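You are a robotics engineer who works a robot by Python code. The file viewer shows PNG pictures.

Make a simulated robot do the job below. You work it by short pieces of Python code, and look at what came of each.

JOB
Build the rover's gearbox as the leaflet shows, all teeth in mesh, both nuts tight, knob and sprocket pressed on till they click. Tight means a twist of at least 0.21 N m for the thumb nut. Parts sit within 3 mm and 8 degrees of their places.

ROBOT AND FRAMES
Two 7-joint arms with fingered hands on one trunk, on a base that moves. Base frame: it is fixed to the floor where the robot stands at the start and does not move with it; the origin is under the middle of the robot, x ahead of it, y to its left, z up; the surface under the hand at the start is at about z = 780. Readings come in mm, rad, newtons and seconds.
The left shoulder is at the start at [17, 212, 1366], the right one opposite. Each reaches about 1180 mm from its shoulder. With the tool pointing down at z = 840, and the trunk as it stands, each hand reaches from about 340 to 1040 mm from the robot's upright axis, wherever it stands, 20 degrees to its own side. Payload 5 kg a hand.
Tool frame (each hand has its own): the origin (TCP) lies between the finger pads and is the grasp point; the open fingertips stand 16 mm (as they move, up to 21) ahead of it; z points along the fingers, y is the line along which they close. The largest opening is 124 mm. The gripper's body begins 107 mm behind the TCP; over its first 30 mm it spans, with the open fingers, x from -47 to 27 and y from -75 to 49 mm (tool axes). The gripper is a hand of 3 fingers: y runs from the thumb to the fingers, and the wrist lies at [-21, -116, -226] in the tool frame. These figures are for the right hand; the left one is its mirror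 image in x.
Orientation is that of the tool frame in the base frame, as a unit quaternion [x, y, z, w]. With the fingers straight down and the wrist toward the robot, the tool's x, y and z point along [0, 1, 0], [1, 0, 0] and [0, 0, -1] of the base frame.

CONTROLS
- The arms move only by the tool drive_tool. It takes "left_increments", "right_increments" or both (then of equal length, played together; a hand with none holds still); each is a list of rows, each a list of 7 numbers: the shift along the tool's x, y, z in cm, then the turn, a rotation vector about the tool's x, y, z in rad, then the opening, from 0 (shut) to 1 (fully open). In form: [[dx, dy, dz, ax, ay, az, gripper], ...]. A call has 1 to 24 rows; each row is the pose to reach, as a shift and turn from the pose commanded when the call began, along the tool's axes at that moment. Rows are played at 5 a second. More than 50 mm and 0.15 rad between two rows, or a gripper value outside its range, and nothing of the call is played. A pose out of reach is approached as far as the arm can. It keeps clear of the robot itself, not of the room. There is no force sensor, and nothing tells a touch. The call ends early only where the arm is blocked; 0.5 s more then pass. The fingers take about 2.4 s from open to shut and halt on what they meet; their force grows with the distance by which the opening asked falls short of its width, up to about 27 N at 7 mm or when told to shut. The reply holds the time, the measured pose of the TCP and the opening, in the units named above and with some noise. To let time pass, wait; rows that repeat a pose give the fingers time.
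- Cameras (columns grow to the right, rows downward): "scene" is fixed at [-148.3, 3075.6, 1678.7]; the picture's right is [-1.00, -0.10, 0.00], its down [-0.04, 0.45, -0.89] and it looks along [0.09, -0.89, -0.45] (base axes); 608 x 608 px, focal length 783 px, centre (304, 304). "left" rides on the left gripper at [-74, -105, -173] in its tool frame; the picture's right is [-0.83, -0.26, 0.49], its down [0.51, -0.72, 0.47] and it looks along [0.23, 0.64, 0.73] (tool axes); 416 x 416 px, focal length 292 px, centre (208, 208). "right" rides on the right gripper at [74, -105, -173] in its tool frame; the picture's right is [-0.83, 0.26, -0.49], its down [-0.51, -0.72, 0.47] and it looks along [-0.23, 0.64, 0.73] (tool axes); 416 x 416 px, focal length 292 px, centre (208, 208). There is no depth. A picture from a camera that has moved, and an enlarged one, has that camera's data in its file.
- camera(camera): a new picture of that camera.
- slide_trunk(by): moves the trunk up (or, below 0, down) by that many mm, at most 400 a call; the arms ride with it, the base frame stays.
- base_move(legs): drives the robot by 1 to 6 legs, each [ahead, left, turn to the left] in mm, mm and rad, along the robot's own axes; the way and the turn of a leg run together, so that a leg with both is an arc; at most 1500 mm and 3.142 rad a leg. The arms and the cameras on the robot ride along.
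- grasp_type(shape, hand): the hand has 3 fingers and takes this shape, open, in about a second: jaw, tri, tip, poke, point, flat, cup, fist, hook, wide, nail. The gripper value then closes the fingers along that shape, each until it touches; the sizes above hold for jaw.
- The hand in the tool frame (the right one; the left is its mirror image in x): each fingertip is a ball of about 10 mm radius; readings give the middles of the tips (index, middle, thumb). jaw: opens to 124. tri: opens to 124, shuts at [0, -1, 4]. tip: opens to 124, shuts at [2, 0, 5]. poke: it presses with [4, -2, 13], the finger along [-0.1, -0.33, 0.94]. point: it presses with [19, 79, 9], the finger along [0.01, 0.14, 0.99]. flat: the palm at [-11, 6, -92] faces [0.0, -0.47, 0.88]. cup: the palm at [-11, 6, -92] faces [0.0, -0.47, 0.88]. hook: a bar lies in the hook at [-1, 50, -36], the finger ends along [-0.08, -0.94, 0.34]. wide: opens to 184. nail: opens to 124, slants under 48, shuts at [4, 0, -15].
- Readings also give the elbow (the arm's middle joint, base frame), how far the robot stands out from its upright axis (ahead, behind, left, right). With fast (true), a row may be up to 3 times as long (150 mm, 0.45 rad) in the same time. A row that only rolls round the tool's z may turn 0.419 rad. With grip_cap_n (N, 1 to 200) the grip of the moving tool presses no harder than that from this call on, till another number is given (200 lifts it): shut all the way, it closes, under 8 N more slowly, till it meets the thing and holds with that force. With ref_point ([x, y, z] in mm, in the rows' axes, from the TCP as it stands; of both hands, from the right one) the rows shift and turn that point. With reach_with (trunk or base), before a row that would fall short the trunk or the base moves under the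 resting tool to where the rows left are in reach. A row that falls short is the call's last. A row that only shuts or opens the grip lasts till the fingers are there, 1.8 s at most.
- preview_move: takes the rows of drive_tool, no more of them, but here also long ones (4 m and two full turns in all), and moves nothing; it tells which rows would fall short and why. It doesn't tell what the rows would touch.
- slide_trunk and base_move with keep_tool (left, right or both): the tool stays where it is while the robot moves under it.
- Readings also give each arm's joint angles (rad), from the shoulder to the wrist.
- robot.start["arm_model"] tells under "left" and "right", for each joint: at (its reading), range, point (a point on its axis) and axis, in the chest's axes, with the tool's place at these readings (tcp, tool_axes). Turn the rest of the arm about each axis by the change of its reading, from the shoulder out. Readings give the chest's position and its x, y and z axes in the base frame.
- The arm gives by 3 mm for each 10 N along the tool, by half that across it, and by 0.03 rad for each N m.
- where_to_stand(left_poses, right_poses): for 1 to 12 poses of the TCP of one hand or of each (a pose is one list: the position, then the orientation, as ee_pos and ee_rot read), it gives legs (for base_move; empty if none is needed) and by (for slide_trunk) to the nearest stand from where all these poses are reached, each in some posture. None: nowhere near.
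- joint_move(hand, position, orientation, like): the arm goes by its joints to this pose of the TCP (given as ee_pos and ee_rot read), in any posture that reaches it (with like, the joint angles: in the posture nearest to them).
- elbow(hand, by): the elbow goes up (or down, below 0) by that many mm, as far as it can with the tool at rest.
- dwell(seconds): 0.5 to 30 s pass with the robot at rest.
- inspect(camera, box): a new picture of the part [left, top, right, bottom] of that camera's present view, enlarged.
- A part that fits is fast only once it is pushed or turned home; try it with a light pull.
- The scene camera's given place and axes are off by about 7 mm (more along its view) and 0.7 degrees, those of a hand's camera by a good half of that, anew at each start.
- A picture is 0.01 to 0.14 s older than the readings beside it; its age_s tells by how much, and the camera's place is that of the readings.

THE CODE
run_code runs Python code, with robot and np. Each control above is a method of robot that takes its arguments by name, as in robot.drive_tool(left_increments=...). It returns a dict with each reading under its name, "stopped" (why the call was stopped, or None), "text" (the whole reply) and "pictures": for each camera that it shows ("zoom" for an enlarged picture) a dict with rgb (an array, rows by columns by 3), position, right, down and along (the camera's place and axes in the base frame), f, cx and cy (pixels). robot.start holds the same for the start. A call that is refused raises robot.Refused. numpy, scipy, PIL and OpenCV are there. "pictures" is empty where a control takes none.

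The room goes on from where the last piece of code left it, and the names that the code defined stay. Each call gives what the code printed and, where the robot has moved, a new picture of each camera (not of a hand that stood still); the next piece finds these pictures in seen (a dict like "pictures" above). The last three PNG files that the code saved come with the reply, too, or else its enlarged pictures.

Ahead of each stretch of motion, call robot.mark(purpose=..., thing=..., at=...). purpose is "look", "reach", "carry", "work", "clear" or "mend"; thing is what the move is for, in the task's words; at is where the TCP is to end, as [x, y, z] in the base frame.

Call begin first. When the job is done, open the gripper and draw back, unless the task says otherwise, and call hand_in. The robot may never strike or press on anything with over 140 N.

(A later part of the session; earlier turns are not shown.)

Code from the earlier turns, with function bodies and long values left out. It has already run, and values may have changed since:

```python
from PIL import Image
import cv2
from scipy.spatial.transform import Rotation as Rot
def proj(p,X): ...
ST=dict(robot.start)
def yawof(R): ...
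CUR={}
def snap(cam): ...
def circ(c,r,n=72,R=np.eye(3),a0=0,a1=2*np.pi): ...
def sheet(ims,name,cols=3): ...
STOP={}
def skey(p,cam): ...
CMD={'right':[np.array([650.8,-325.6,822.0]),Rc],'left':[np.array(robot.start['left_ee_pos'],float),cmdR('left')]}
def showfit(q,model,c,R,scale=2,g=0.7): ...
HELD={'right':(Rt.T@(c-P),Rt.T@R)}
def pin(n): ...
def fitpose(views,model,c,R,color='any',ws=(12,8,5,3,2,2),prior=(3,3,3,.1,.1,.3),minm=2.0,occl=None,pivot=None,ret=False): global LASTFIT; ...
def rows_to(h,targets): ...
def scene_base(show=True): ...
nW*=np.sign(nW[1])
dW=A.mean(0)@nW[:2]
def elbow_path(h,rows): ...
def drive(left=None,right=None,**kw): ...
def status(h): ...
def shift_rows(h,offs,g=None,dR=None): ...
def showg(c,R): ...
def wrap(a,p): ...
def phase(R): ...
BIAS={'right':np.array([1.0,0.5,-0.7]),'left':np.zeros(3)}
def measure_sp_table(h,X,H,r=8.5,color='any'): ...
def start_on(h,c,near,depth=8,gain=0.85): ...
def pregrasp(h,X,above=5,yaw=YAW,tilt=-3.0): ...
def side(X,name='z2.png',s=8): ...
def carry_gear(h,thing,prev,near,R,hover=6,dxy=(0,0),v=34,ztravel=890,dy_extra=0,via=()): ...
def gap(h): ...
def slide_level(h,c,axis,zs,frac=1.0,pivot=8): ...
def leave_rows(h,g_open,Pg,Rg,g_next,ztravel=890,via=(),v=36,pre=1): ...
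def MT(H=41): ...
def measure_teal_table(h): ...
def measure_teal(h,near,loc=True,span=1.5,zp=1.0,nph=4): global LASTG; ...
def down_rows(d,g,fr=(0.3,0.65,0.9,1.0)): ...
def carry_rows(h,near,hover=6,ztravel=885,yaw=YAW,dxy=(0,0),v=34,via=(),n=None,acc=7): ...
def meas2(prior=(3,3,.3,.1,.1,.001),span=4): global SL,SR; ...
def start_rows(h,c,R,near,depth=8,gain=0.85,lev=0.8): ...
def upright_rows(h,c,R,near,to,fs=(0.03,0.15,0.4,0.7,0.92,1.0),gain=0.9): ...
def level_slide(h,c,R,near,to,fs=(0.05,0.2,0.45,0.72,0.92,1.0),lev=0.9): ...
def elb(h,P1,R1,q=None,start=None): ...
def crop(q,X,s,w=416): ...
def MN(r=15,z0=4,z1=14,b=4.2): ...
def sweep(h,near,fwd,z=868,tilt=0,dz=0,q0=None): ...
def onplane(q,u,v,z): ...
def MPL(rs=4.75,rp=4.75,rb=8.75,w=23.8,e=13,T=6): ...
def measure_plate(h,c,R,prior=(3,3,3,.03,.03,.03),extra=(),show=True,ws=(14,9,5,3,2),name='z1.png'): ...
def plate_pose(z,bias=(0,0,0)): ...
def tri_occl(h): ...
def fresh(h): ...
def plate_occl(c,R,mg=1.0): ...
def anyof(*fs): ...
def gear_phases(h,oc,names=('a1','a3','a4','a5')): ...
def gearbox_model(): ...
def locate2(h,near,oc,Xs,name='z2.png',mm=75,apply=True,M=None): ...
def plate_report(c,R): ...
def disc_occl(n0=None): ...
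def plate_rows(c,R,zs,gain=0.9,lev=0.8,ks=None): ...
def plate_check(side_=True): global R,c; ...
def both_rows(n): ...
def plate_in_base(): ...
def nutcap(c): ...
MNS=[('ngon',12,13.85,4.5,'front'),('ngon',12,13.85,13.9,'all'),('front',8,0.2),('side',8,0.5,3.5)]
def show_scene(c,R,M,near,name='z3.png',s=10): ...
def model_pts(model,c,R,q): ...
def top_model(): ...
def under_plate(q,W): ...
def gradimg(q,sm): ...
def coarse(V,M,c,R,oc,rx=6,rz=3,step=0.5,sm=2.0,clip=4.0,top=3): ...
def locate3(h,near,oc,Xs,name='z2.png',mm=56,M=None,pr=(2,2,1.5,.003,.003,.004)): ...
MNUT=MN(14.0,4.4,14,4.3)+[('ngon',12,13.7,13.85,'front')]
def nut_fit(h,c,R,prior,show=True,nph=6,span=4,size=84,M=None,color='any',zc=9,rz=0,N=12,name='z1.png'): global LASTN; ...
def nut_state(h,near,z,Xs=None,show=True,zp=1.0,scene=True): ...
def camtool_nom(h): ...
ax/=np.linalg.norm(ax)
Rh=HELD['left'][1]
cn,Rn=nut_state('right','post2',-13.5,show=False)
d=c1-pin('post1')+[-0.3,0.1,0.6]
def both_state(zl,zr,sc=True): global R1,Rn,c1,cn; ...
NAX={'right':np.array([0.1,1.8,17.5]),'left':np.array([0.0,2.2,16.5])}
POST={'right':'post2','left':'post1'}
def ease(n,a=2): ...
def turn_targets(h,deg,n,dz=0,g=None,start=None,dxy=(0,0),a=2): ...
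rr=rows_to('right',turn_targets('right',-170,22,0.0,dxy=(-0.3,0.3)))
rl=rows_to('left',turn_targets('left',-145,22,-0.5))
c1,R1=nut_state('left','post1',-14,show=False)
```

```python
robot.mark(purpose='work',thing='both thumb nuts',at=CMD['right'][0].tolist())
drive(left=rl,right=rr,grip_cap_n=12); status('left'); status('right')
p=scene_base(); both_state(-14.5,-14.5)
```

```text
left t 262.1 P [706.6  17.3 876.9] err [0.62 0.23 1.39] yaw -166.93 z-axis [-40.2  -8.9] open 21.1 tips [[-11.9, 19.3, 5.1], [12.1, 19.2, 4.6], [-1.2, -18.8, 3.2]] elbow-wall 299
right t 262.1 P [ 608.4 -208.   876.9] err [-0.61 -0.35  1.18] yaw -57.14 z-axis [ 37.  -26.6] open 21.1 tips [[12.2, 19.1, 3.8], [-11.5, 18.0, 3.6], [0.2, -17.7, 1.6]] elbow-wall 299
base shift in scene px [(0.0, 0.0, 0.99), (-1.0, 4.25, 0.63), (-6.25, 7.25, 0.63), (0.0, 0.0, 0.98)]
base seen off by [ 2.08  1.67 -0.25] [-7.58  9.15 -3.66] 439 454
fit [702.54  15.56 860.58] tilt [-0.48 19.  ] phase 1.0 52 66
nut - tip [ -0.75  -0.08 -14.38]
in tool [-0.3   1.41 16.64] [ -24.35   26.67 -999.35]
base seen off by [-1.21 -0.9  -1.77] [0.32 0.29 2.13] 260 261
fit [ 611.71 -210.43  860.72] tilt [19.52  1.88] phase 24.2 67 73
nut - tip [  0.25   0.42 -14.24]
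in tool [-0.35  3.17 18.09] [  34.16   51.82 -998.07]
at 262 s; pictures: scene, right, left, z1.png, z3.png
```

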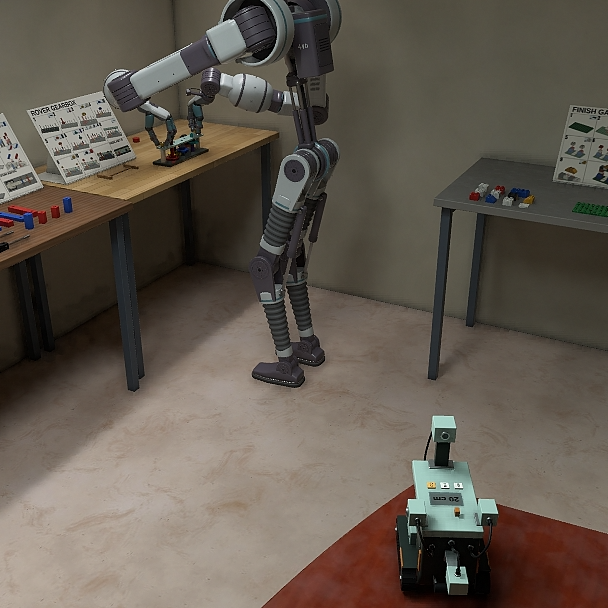

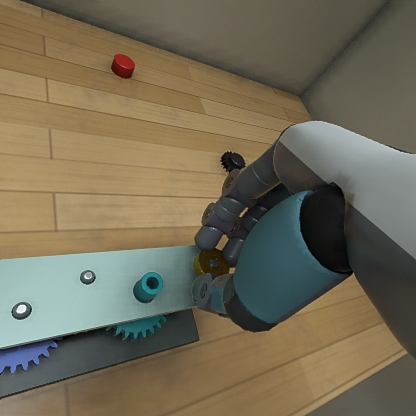

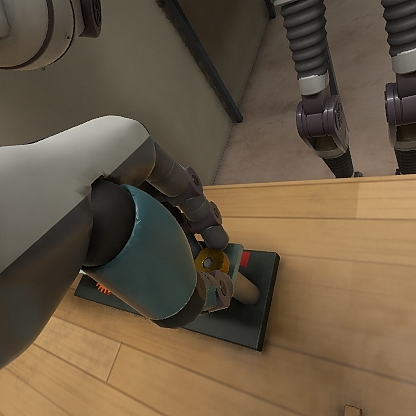

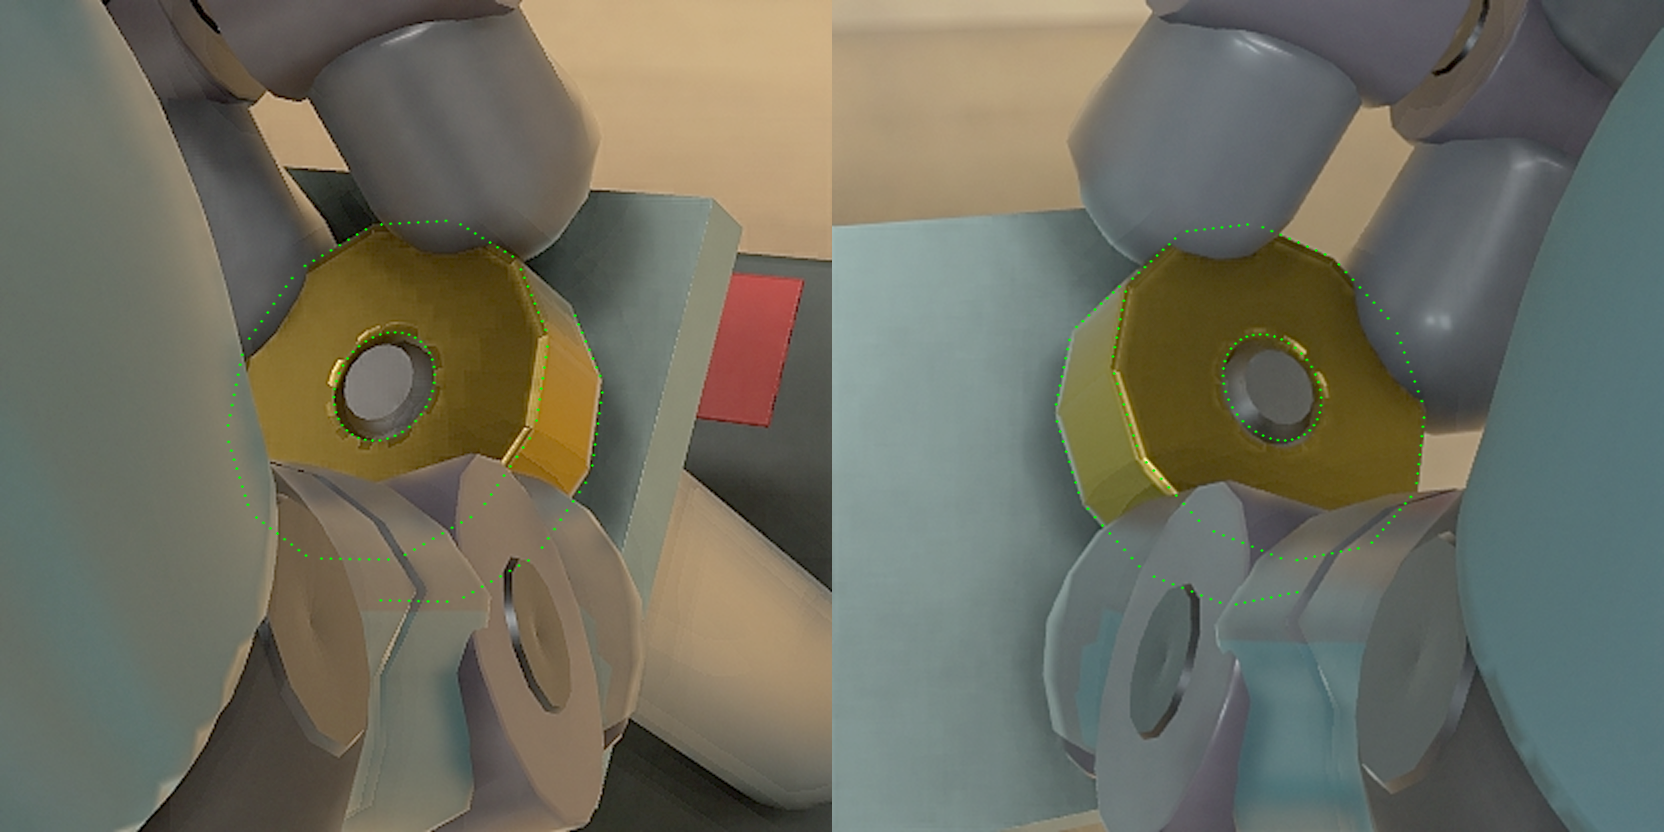

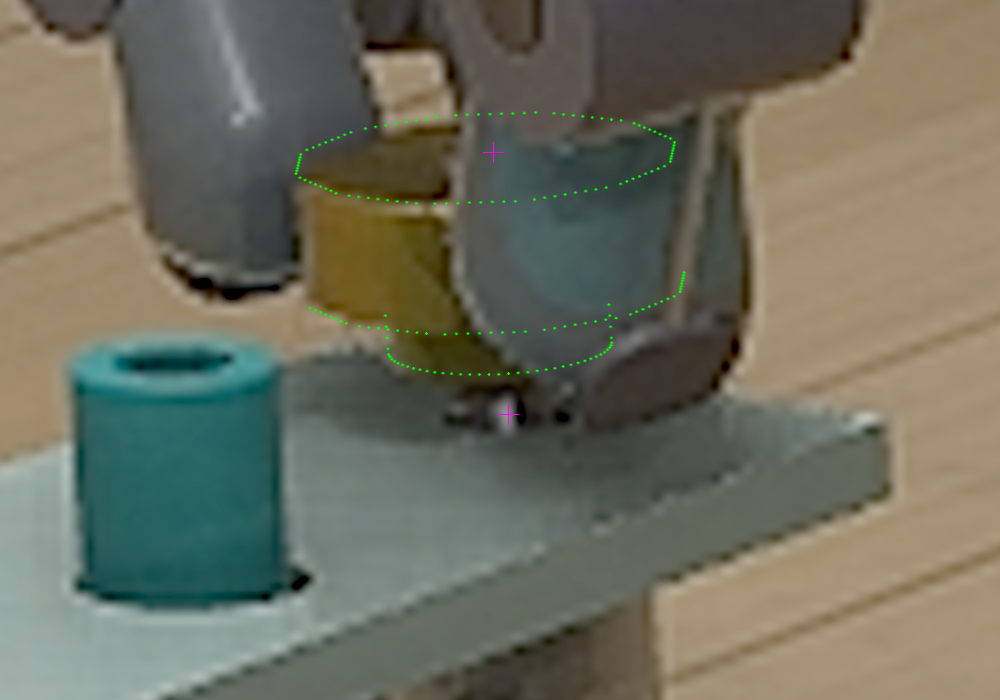

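```python
def nut_depth(h,zguess,name=None):
    # nut pose in the hand picture, then the post's tip against the nut's top face
    near=POST[h]; snap(h); STOP.pop(skey(CUR[h],h),None); P,Rt=camtool_nom(h); c0=P+Rt@np.r_[NAX[h][:2],0]; c0[2]=P[2]-(CMD[h][0][2]-pin(near)[2]-zguess)
    import io,contextlib
    with contextlib.redirect_stdout(io.StringIO()):
        c,R=nut_fit(h,c0,np.eye(3),(3,3,1.0,.012,.012,.3),show=False,span=5,M=MNUT[:2]+MNUT[3:])
    q=LASTN[0]; best=None; Mt=[('ring',3.0,0)]
    for d,s in coarse([q],Mt,c+[0,0,-zguess],np.eye(3),None,1.6,0,0.15,sm=1.2,clip=8,top=2):
        r=fitpose([q],Mt,c+[0,0,-zguess]+d,np.eye(3),ws=(3,2,2),prior=(3,3,.01,.001,.001,.001))
        if best is None or r[2]>best[2]: best=r
    v=best[0]-q['position']; o=q['position']; s=((c[:2]-o[:2])@v[:2])/(v[:2]@v[:2]); tip=o+v*s
    depth=tip[2]-c[2]; ph=phase(R)%30; print(h,'nut is %.2f mm down the post (seat 19); side miss %.2f; phase %.1f; in tool'%(depth,np.linalg.norm(tip[:2]-c[:2]),ph),Rt.T@(c-P),best[2:])
    im=showfit(q,MNUT,c,R,2,.6)
    for u,vv in proj(q,circ(best[0],3.0,30))*2-0.5: cv2.circle(im,(int(u*16),int(vv*16)),14,(255,0,255),-1,cv2.LINE_AA,4)
    return depth,ph,im
DEP={}; NPH={}
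def depths(g):
    ims=[]
    for h in ('left','right'):
        DEP[h],NPH[h],im=nut_depth(h,-(DEP.get(h,14.4)+g)); ims.append(im)
    sheet(ims,'z1.png',2)
depths(0)
ZMIN={'right':874.0,'left':873.3}
def back_rows(h,yaw,z,n=14,g=0.29):
    P,Rc=CMD[h]; deg=(yaw-yawof(Rc))%360; T=[(P,Rc,g)]*2+turn_targets(h,deg,n,z-P[2],g); T.append((T[-1][0],T[-1][1],0.0)); return rows_to(h,T)
rr=back_rows('right',102,876.6); rl=back_rows('left',-11,875.8)
print(robot.preview_move(left_increments=rl,right_increments=rr)['text'][:300])
a=rows_to('right',turn_targets('right',-18,3)); b=rows_to('left',turn_targets('left',-8,3)); print(robot.preview_move(left_increments=b,right_increments=a)['text'][:300])
a=rows_to('right',turn_targets('right',162,12)); b=rows_to('left',turn_targets('left',172,12)); print(robot.preview_move(left_increments=b,right_increments=a)['text'][:300])
```

```text
left nut is 14.57 mm down the post (seat 19); side miss 0.07; phase 1.8; in tool [-1.66  0.61 15.11] (29, 29)
right nut is 14.60 mm down the post (seat 19); side miss 0.08; phase 24.3; in tool [ 0.97  3.62 15.33] (27, 27)
every row is in reach
left fingertips at the last pose, as now bent (base frame): [[717.0, 1.0, 872.0], [722.0, 24.0, 872.0], [683.0, 19.0, 872.0]]
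right fingertips at the last pose, as now bent (base frame): [[596.0, -196.0, 873.0], [620.0, -192.0, 872.0], [616.0, -230.0, 873.0]]
every row is in reach
left fingertips at the last pose, as now bent (base frame): [[686.0, 26.0, 871.0], [687.0, 2.0, 872.0], [724.0, 19.0, 872.0]]
right fingertips at the last pose, as now bent (base frame): [[627.0, -223.0, 872.0], [603.0, -228.0, 872.0], [605.0, -190.0, 872.0]]
every row is in reach
left fingertips at the last pose, as now bent (base frame): [[720.0, 5.0, 871.0], [719.0, 29.0, 871.0], [683.0, 13.0, 872.0]]
right fingertips at the last pose, as now bent (base frame): [[596.0, -197.0, 872.0], [619.0, -192.0, 872.0], [617.0, -229.0, 872.0]]
at 262 s; pictures: scene, z1.png
```

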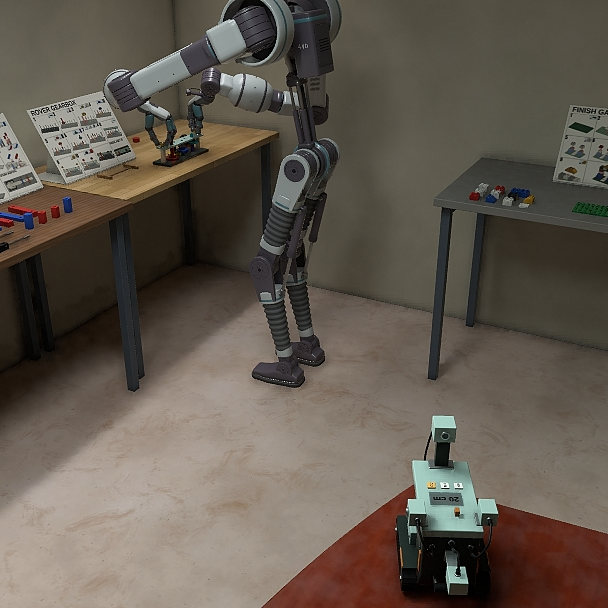

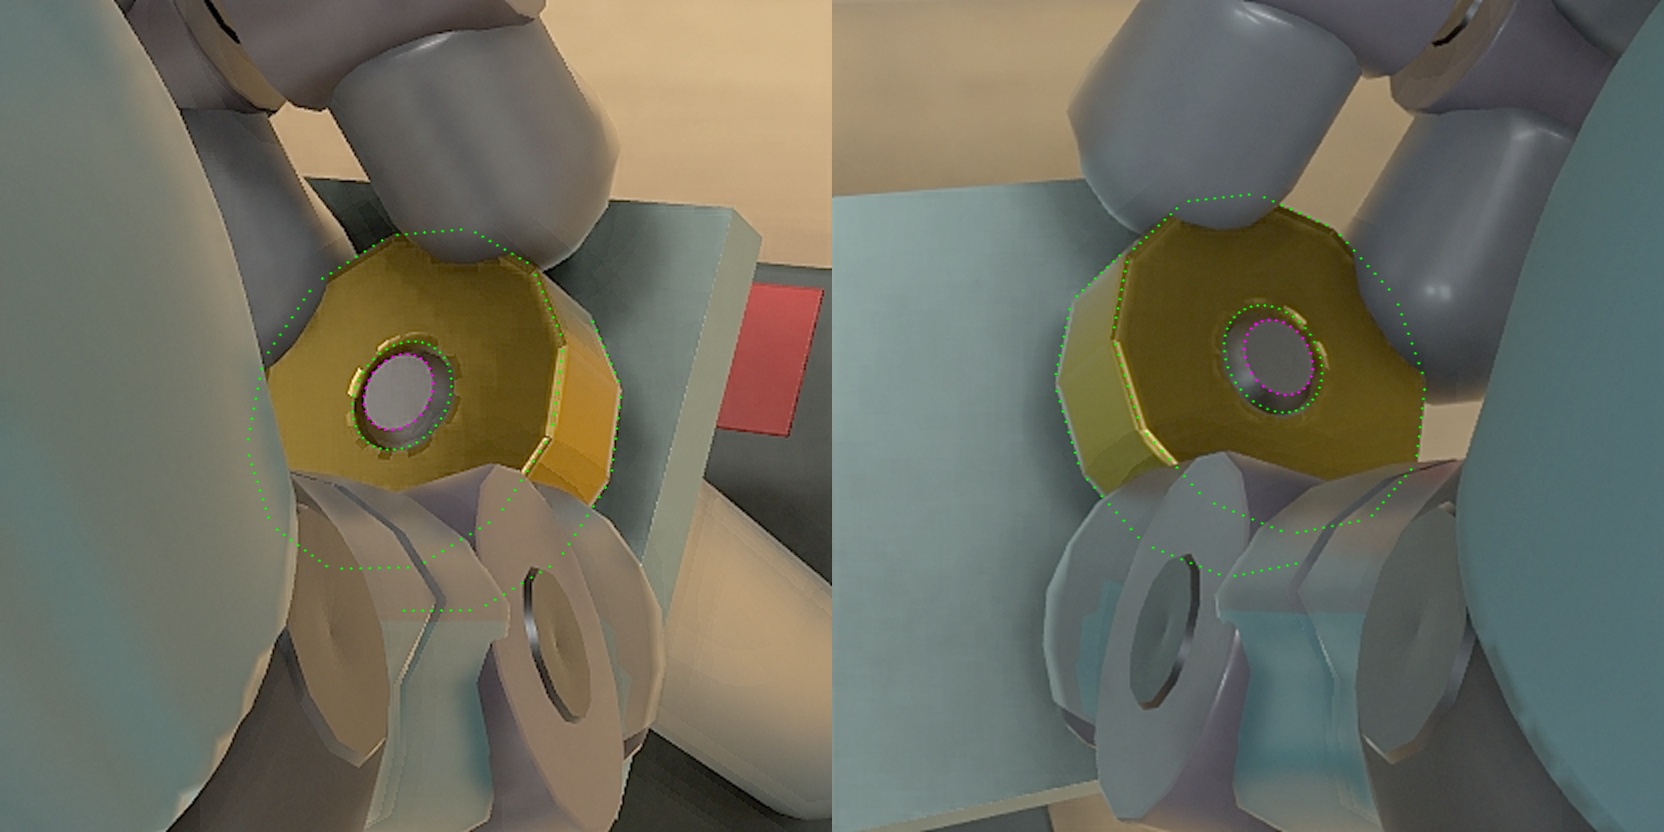

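```python
FAST={}
def play(rl,rr,cap):
    try: return drive(left=rl,right=rr,grip_cap_n=cap,**FAST)
    except robot.Refused as e:
        print('refused:',e); raise
try: play(rl,rr,8)
except robot.Refused: pass
else: status('left'); status('right'); depths(0)
```

```text
left t 268.0 P [699.8  16.3 875. ] err [-0.47 -0.67 -0.8 ] yaw -11.37 z-axis [ 44.2 -12.9] open 19.1 tips [[-12.2, 20.0, 5.0], [12.1, 19.2, 4.6], [0.7, -19.9, 3.0]] elbow-wall 241
right t 268.0 P [ 612.2 -212.1  876.4] err [ 0.47 -0.21 -0.2 ] yaw 101.92 z-axis [-27.8  35.3] open 18.7 tips [[11.4, 20.5, 4.1], [-11.7, 18.8, 4.7], [-0.2, -19.8, 3.3]] elbow-wall 241
left nut is 14.57 mm down the post (seat 19); side miss 0.10; phase 1.2; in tool [-0.93  1.72 15.33] (29, 29)
right nut is 14.78 mm down the post (seat 19); side miss 0.37; phase 27.6; in tool [-0.78  3.95 16.47] (27, 28)
at 268 s; pictures: scene, right, left, z1.png
```

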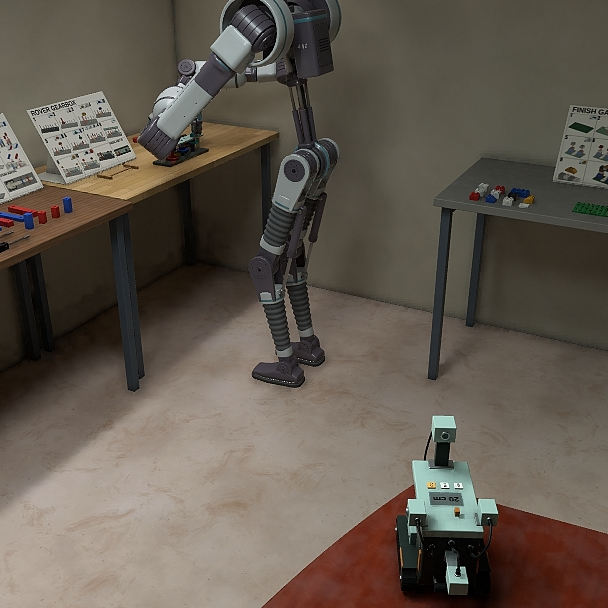

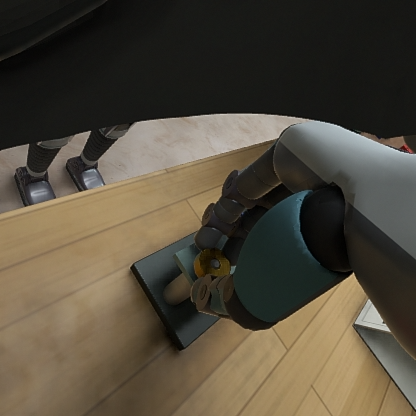

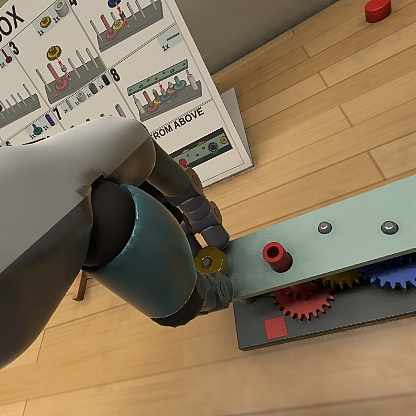

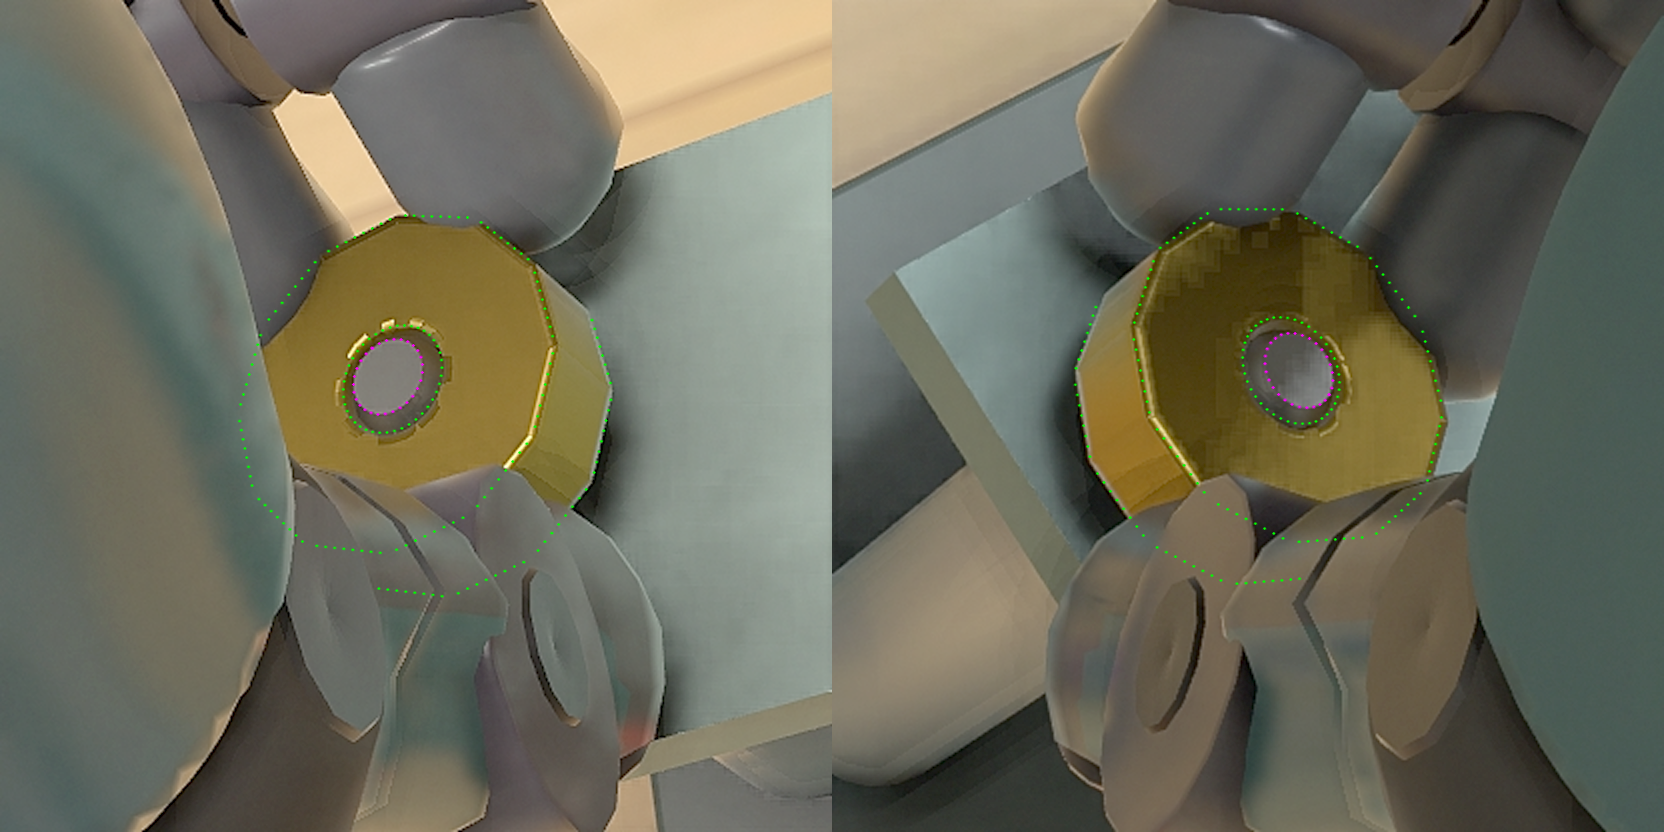

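```python
def stroke(dl,dr,cap=8,dz=-0.6,n=14):
    rows={}
    for h,d in (('left',dl),('right',dr)):
        if d is None: rows[h]=None; continue
        z=max(ZMIN[h],CMD[h][0][2]+dz); rows[h]=rows_to(h,turn_targets(h,d,n,z-CMD[h][0][2]))
    play(rows['left'],rows['right'],cap)
    for h in rows:
        if rows[h]: status(h)
YS={'right':104.,'left':3.}; YE={'right':-74.,'left':-174.}
def regrip(cap=8,ys=YS):
    rows={}
    for h in ('left','right'):
        y=ys[h]+wrap(NPH[h]+15-ys[h],30); y=min(y,ys[h]+3) if y<ys[h]+9 else y-30; y=min(y,yawof(CMD[h][1])+178)
        z=max(ZMIN[h],875-DEP[h]+15.3+(0.7 if h=='right' else 0)); rows[h]=back_rows(h,y,z); print(h,'grip at yaw %.1f z %.1f'%(y,z))
    play(rows['left'],rows['right'],cap)
def full_stroke(cap=8):
    d={h:max(-178,YE[h]-yawof(CMD[h][1])) for h in YE}; print('turn',d); stroke(d['left'],d['right'],cap)
full_stroke(); depths(0.6)
regrip(); full_stroke(); depths(0.6); p=scene_base()
```

```text
turn {'right': np.float64(-175.99999999999997), 'left': np.float64(-163.0)}
left t 271.3 P [706.3  17.2 875.1] err [ 0.26  0.49 -0.1 ] yaw -174.00 z-axis [-40.7  -6.4] open 19.8 tips [[-13.0, 19.4, 5.5], [11.8, 19.1, 4.0], [-1.2, -18.6, 2.9]] elbow-wall 331
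right t 271.3 P [ 610.2 -208.7  875.2] err [ 0.57 -1.48 -0.8 ] yaw -74.27 z-axis [ 34.9 -33.5] open 17.6 tips [[12.3, 19.0, 5.0], [-11.7, 17.1, 5.0], [0.4, -21.2, 3.8]] elbow-wall 331
left nut is 15.10 mm down the post (seat 19); side miss 0.17; phase 26.9; in tool [-1.64  2.53 15.5 ] (25, 26)
right nut is 15.23 mm down the post (seat 19); side miss 0.12; phase 29.1; in tool [ 0.37  2.75 16.11] (26, 26)
left grip at yaw 4.0 z 875.2
right grip at yaw 104.0 z 875.8
turn {'right': -178, 'left': np.float64(-177.99999999999997)}
left t 280.5 P [705.6  16.3 874.5] err [-0.44 -0.41 -0.1 ] yaw -174.16 z-axis [-47.9  -5.3] open 20.4 tips [[-12.8, 19.0, 4.8], [12.8, 19.2, 5.1], [-1.2, -19.3, 2.7]] elbow-wall 319
right t 280.5 P [ 610.8 -207.7  874.8] err [ 1.17 -0.48 -0.37] yaw -73.93 z-axis [ 33.6 -37.6] open 20.3 tips [[13.0, 17.9, 4.5], [-12.4, 19.6, 5.5], [0.7, -21.8, 3.2]] elbow-wall 319
left nut is 15.76 mm down the post (seat 19); side miss 0.15; phase 3.5; in tool [-2.12  1.17 15.54] (26, 26)
right nut is 15.81 mm down the post (seat 19); side miss 0.18; phase 9.0; in tool [-0.24  2.86 15.84] (25, 25)
base shift in scene px [(0.0, 0.0, 0.99), (-1.25, 4.25, 0.61), (-6.25, 7.25, 0.63), (0.0, 0.0, 0.97)]
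at 280 s; pictures: scene, right, left, z1.png
```

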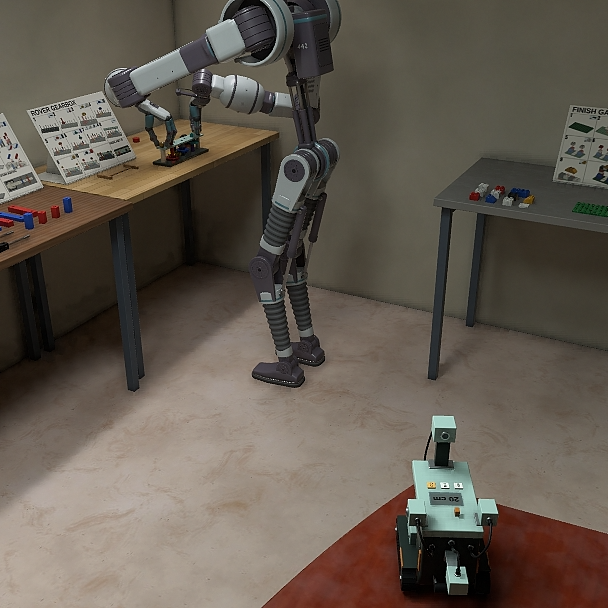

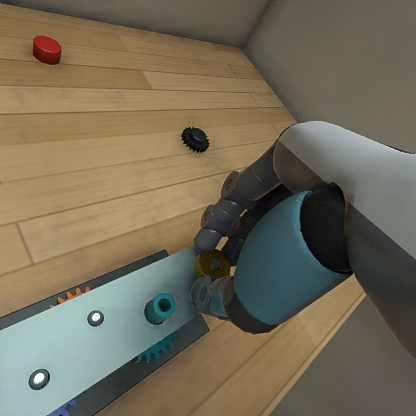

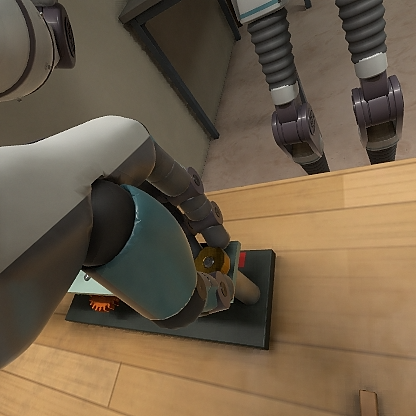

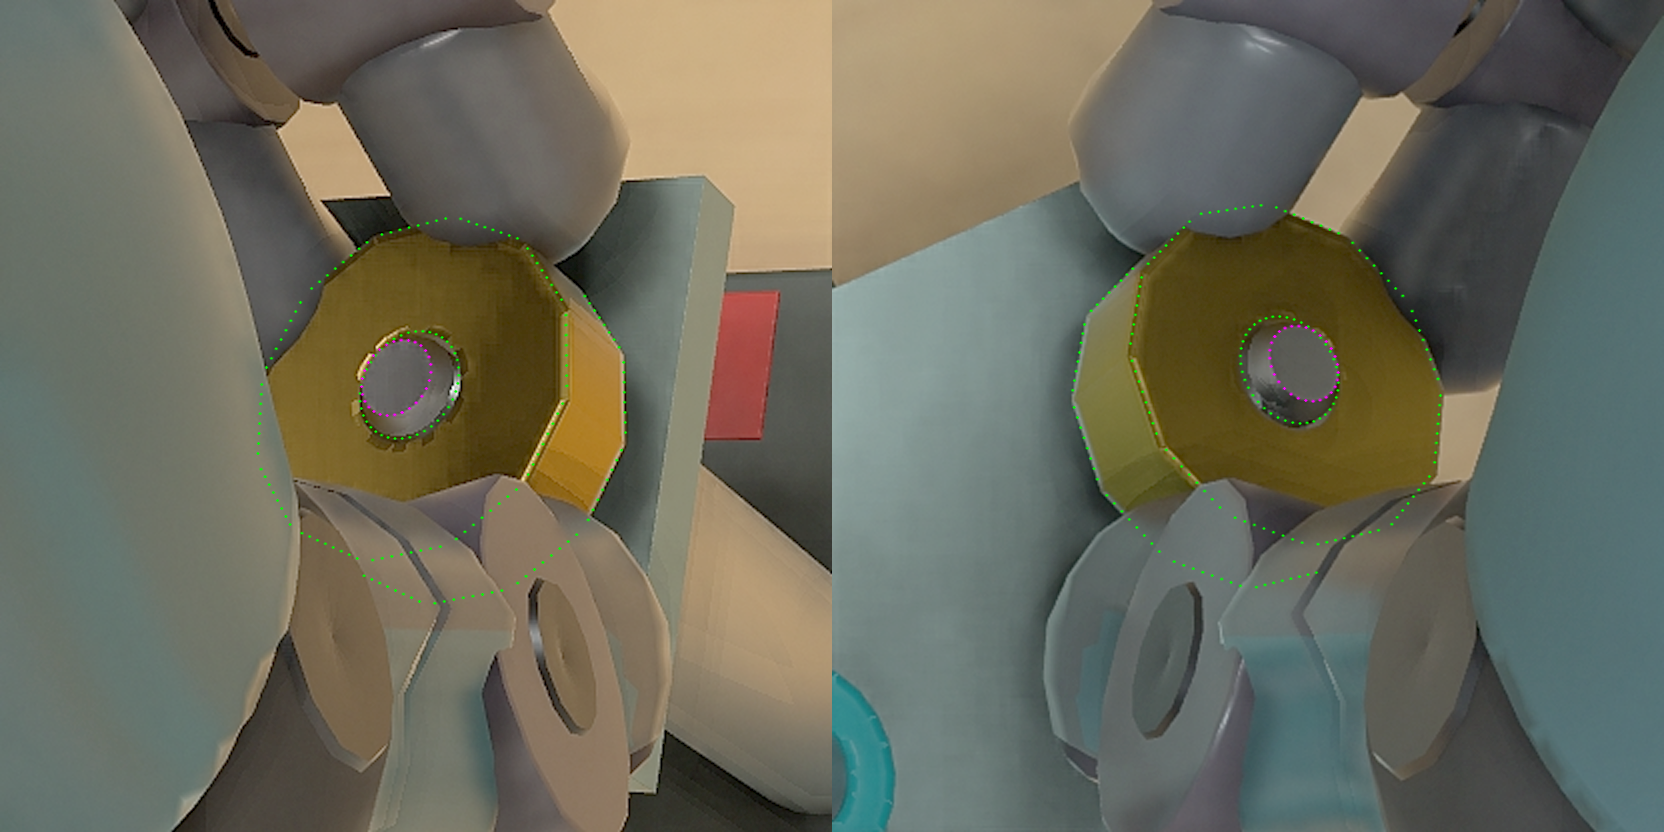

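```python
def regrip(cap=8,ys=YS,flats=False):
    rows={}
    for h in ('left','right'):
        y=ys[h]
        if flats: y=ys[h]-((ys[h]-(NPH[h]+15))%30)
        y=min(y,yawof(CMD[h][1])+178)
        z=max(ZMIN[h],875-DEP[h]+15.3+(0.7 if h=='right' else 0)); rows[h]=back_rows(h,y,z); print(h,'grip at yaw %.1f z %.1f'%(y,z))
    play(rows['left'],rows['right'],cap)
for k in range(4):
    old=dict(DEP); regrip(); full_stroke(); depths(0.6)
    if min(DEP[h]-old[h] for h in DEP)<0.35 or ST.get('stopped'): print('little gain'); break
p=scene_base(); side(pin('post2')-[0,0,20],s=8,name='z2.png'); side(pin('post1')-[0,0,20],s=8,name='z3.png')
```

```text
left grip at yaw 3.0 z 874.5
right grip at yaw 104.0 z 875.2
turn {'right': -178, 'left': np.float64(-177.0)}
left t 290.3 P [705.1  17.3 873.5] err [-0.94  0.59 -0.44] yaw -174.00 z-axis [-42.1  -7.9] open 20.3 tips [[-11.8, 17.9, 4.8], [12.4, 22.3, 4.2], [-1.2, -19.3, 2.9]] elbow-wall 326
right t 290.3 P [ 610.1 -207.5  874.9] err [ 0.47 -0.28  0.31] yaw -74.16 z-axis [ 33.  -33.8] open 18.6 tips [[13.3, 18.0, 5.4], [-12.6, 19.2, 5.5], [-0.5, -19.9, 3.6]] elbow-wall 326
left nut is 16.36 mm down the post (seat 19); side miss 0.16; phase 9.3; in tool [-1.49  2.32 15.46] (25, 28)
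right nut is 16.41 mm down the post (seat 19); side miss 0.05; phase 20.7; in tool [-0.01  2.6  15.68] (28, 28)
left grip at yaw 3.0 z 873.9
right grip at yaw 104.0 z 874.6
turn {'right': -178, 'left': np.float64(-177.0)}
left t 299.9 P [705.3  18.3 872.5] err [-0.74  1.59 -0.84] yaw -173.76 z-axis [-50.5  -8.4] open 21.0 tips [[-13.2, 17.9, 5.5], [13.5, 19.7, 4.6], [-1.3, -20.4, 3.4]] elbow-wall 330
right t 299.9 P [ 611.  -206.7  874.2] err [1.37 0.52 0.2 ] yaw -73.93 z-axis [ 36.4 -29.2] open 19.3 tips [[11.3, 19.1, 3.7], [-13.1, 18.1, 3.9], [0.3, -18.6, 2.6]] elbow-wall 330
left nut is 16.92 mm down the post (seat 19); side miss 0.25; phase 13.2; in tool [-1.19  2.15 15.47] (29, 29)
right nut is 17.04 mm down the post (seat 19); side miss 0.15; phase 26.8; in tool [-0.46  3.99 16.05] (27, 27)
left grip at yaw 3.0 z 873.4
right grip at yaw 104.0 z 874.0
turn {'right': -178, 'left': np.float64(-177.0)}
left t 309.3 P [705.8  15.7 872.8] err [-0.24 -1.01 -0.5 ] yaw -174.00 z-axis [-46.4  -6.7] open 19.3 tips [[-11.5, 20.8, 5.2], [12.5, 18.8, 4.2], [0.5, -18.4, 2.5]] elbow-wall 333
right t 309.3 P [ 610.  -208.3  872.5] err [ 0.37 -1.08 -1.5 ] yaw -73.93 z-axis [ 32.5 -29.7] open 20.8 tips [[12.2, 19.6, 5.1], [-12.9, 18.3, 4.9], [-0.9, -19.7, 3.3]] elbow-wall 333
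left nut is 17.46 mm down the post (seat 19); side miss 0.18; phase 0.3; in tool [-2.37  2.15 15.84] (29, 29)
right nut is 17.69 mm down the post (seat 19); side miss 0.25; phase 2.3; in tool [-0.56  3.86 16.7 ] (27, 27)
left grip at yaw 3.0 z 873.3
right grip at yaw 104.0 z 874.0
turn {'right': -178, 'left': np.float64(-177.0)}
left t 318.6 P [706.5  16.3 873.6] err [ 0.46 -0.41  0.3 ] yaw -174.17 z-axis [-47.7  -8.1] open 19.1 tips [[-11.7, 19.0, 4.1], [12.4, 18.9, 4.7], [-0.7, -18.7, 3.4]] elbow-wall 319
right t 318.6 P [ 609.3 -207.4  874.2] err [-0.33 -0.18  0.2 ] yaw -74.16 z-axis [ 36.7 -31.2] open 19.3 tips [[11.8, 20.3, 5.3], [-13.3, 18.4, 4.9], [0.0, -19.9, 3.1]] elbow-wall 319
left nut is 18.01 mm down the post (seat 19); side miss 0.17; phase 13.3; in tool [-1.8   1.91 16.44] (27, 27)
right nut is 18.30 mm down the post (seat 19); side miss 0.26; phase 7.7; in tool [-0.17  4.15 17.32] (24, 25)
base shift in scene px [(0.0, 0.0, 0.99), (-3.75, 5.25, 0.6), (-6.25, 7.5, 0.64), (0.0, 0.0, 0.96)]
at 319 s; pictures: scene, z1.png, z2.png, z3.png
```

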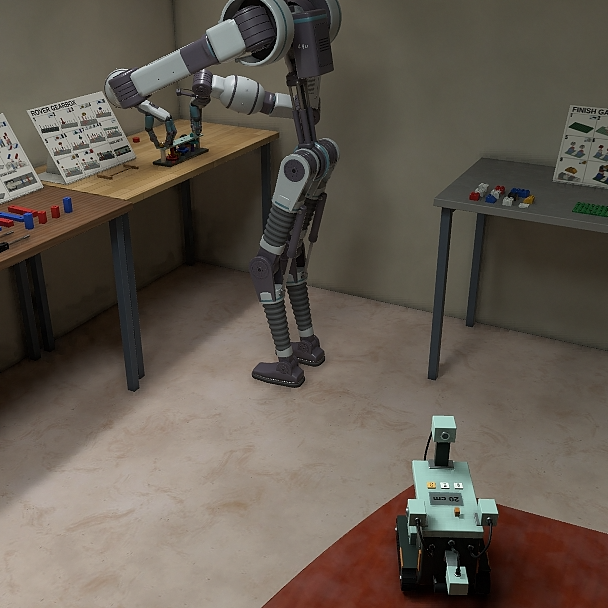

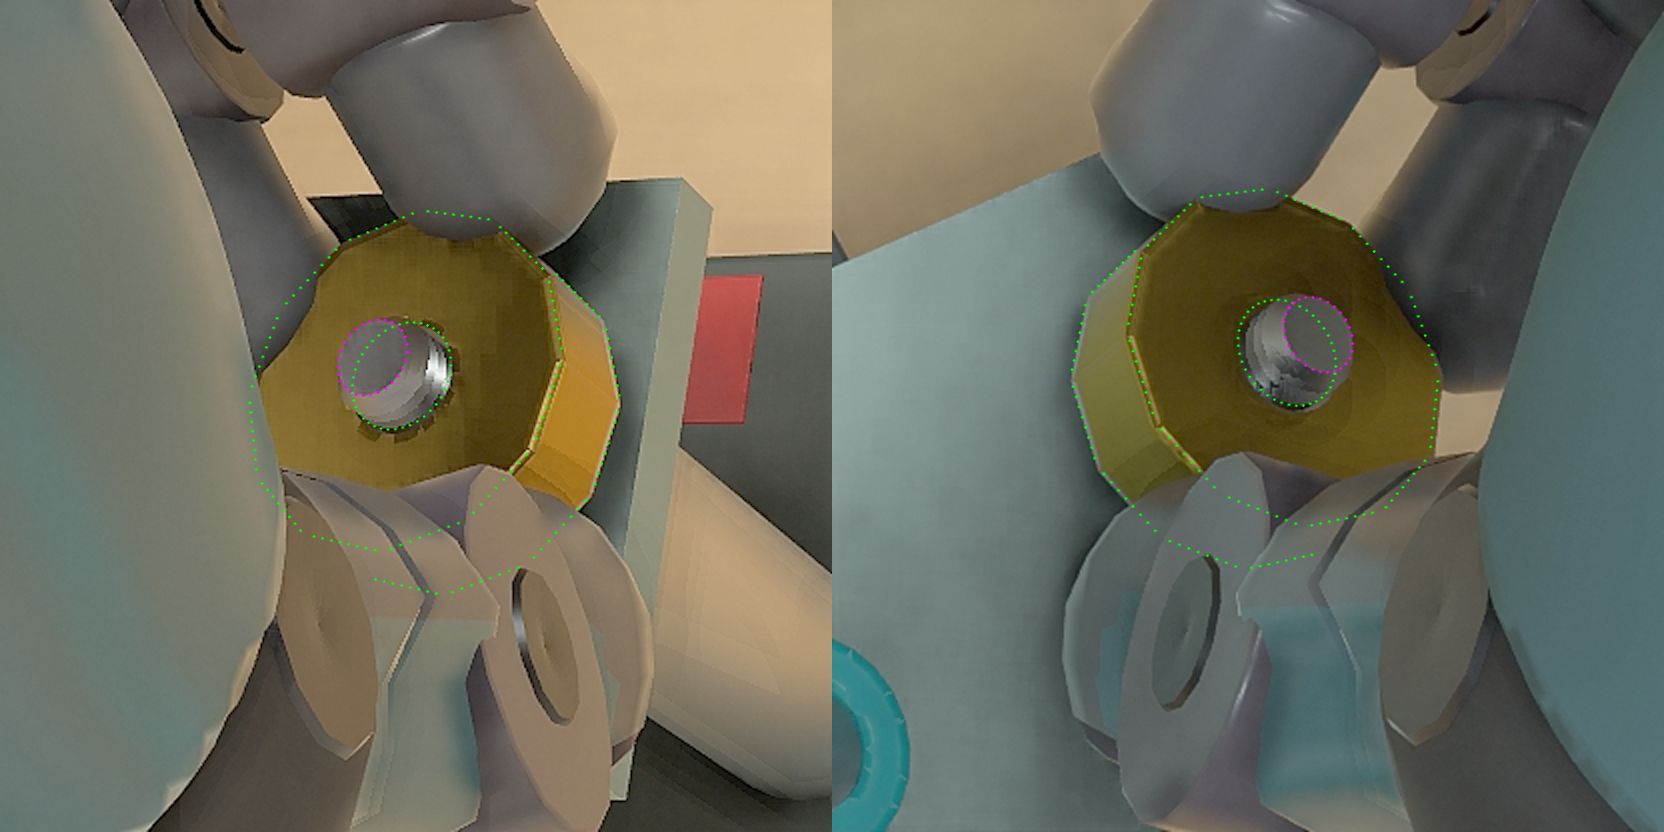

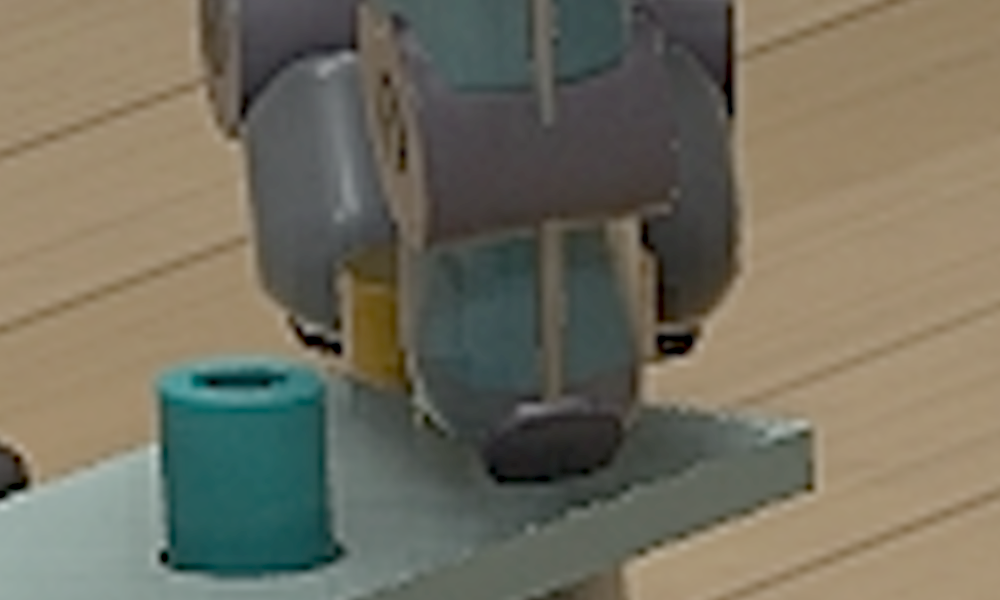

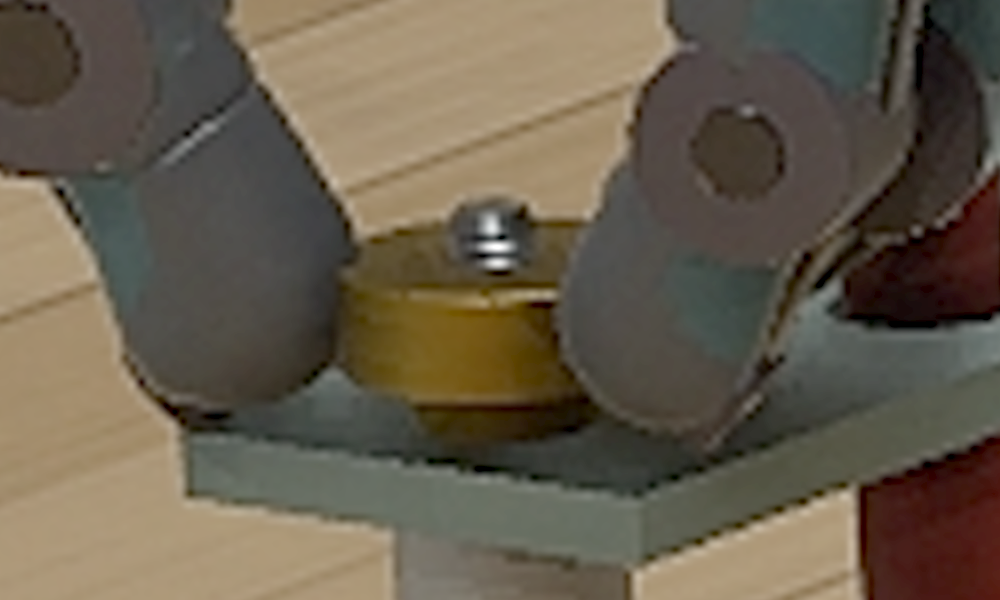

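```python
regrip(); depths(0); ph0=dict(NPH); full_stroke(); depths(0.5)
print({h:round((NPH[h]-ph0[h])%30,1) for h in NPH},'expected',(-177)%30,(-178)%30)
p=scene_base(); side(pin('post1')-[0,0,20],s=8,name='z3.png')
```

```text
left grip at yaw 3.0 z 873.3
right grip at yaw 104.0 z 874.0
left nut is 18.04 mm down the post (seat 19); side miss 0.14; phase 12.5; in tool [-2.05  0.91 16.23] (28, 29)
right nut is 18.26 mm down the post (seat 19); side miss 0.00; phase 8.4; in tool [-0.57  3.08 16.58] (27, 28)
turn {'right': -178, 'left': np.float64(-177.0)}
left t 328.2 P [705.1  16.6 874.6] err [-0.94 -0.11  1.3 ] yaw -174.01 z-axis [-49.   -9.6] open 16.4 tips [[-11.3, 18.5, 5.0], [12.4, 18.9, 4.7], [-1.1, -19.3, 5.1]] elbow-wall 323
right t 328.2 P [ 610.4 -208.5  872.8] err [ 0.77 -1.28 -1.2 ] yaw -74.16 z-axis [ 36.7 -31.2] open 18.7 tips [[12.9, 17.8, 4.9], [-11.5, 17.6, 5.2], [0.0, -20.9, 2.4]] elbow-wall 323
left nut is 18.62 mm down the post (seat 19); side miss 0.12; phase 19.0; in tool [-2.42  0.81 16.97] (29, 29)
right nut is 18.96 mm down the post (seat 19); side miss 0.27; phase 12.6; in tool [ 0.01  3.58 17.91] (23, 24)
{'left': np.float64(6.4), 'right': np.float64(4.2)} expected 3 2
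base shift in scene px [(0.0, 0.0, 0.99), (-2.0, 4.5, 0.6), (-6.25, 7.5, 0.64), (0.0, 0.0, 0.97)]
at 328 s; pictures: scene, z1.png, z3.png
```

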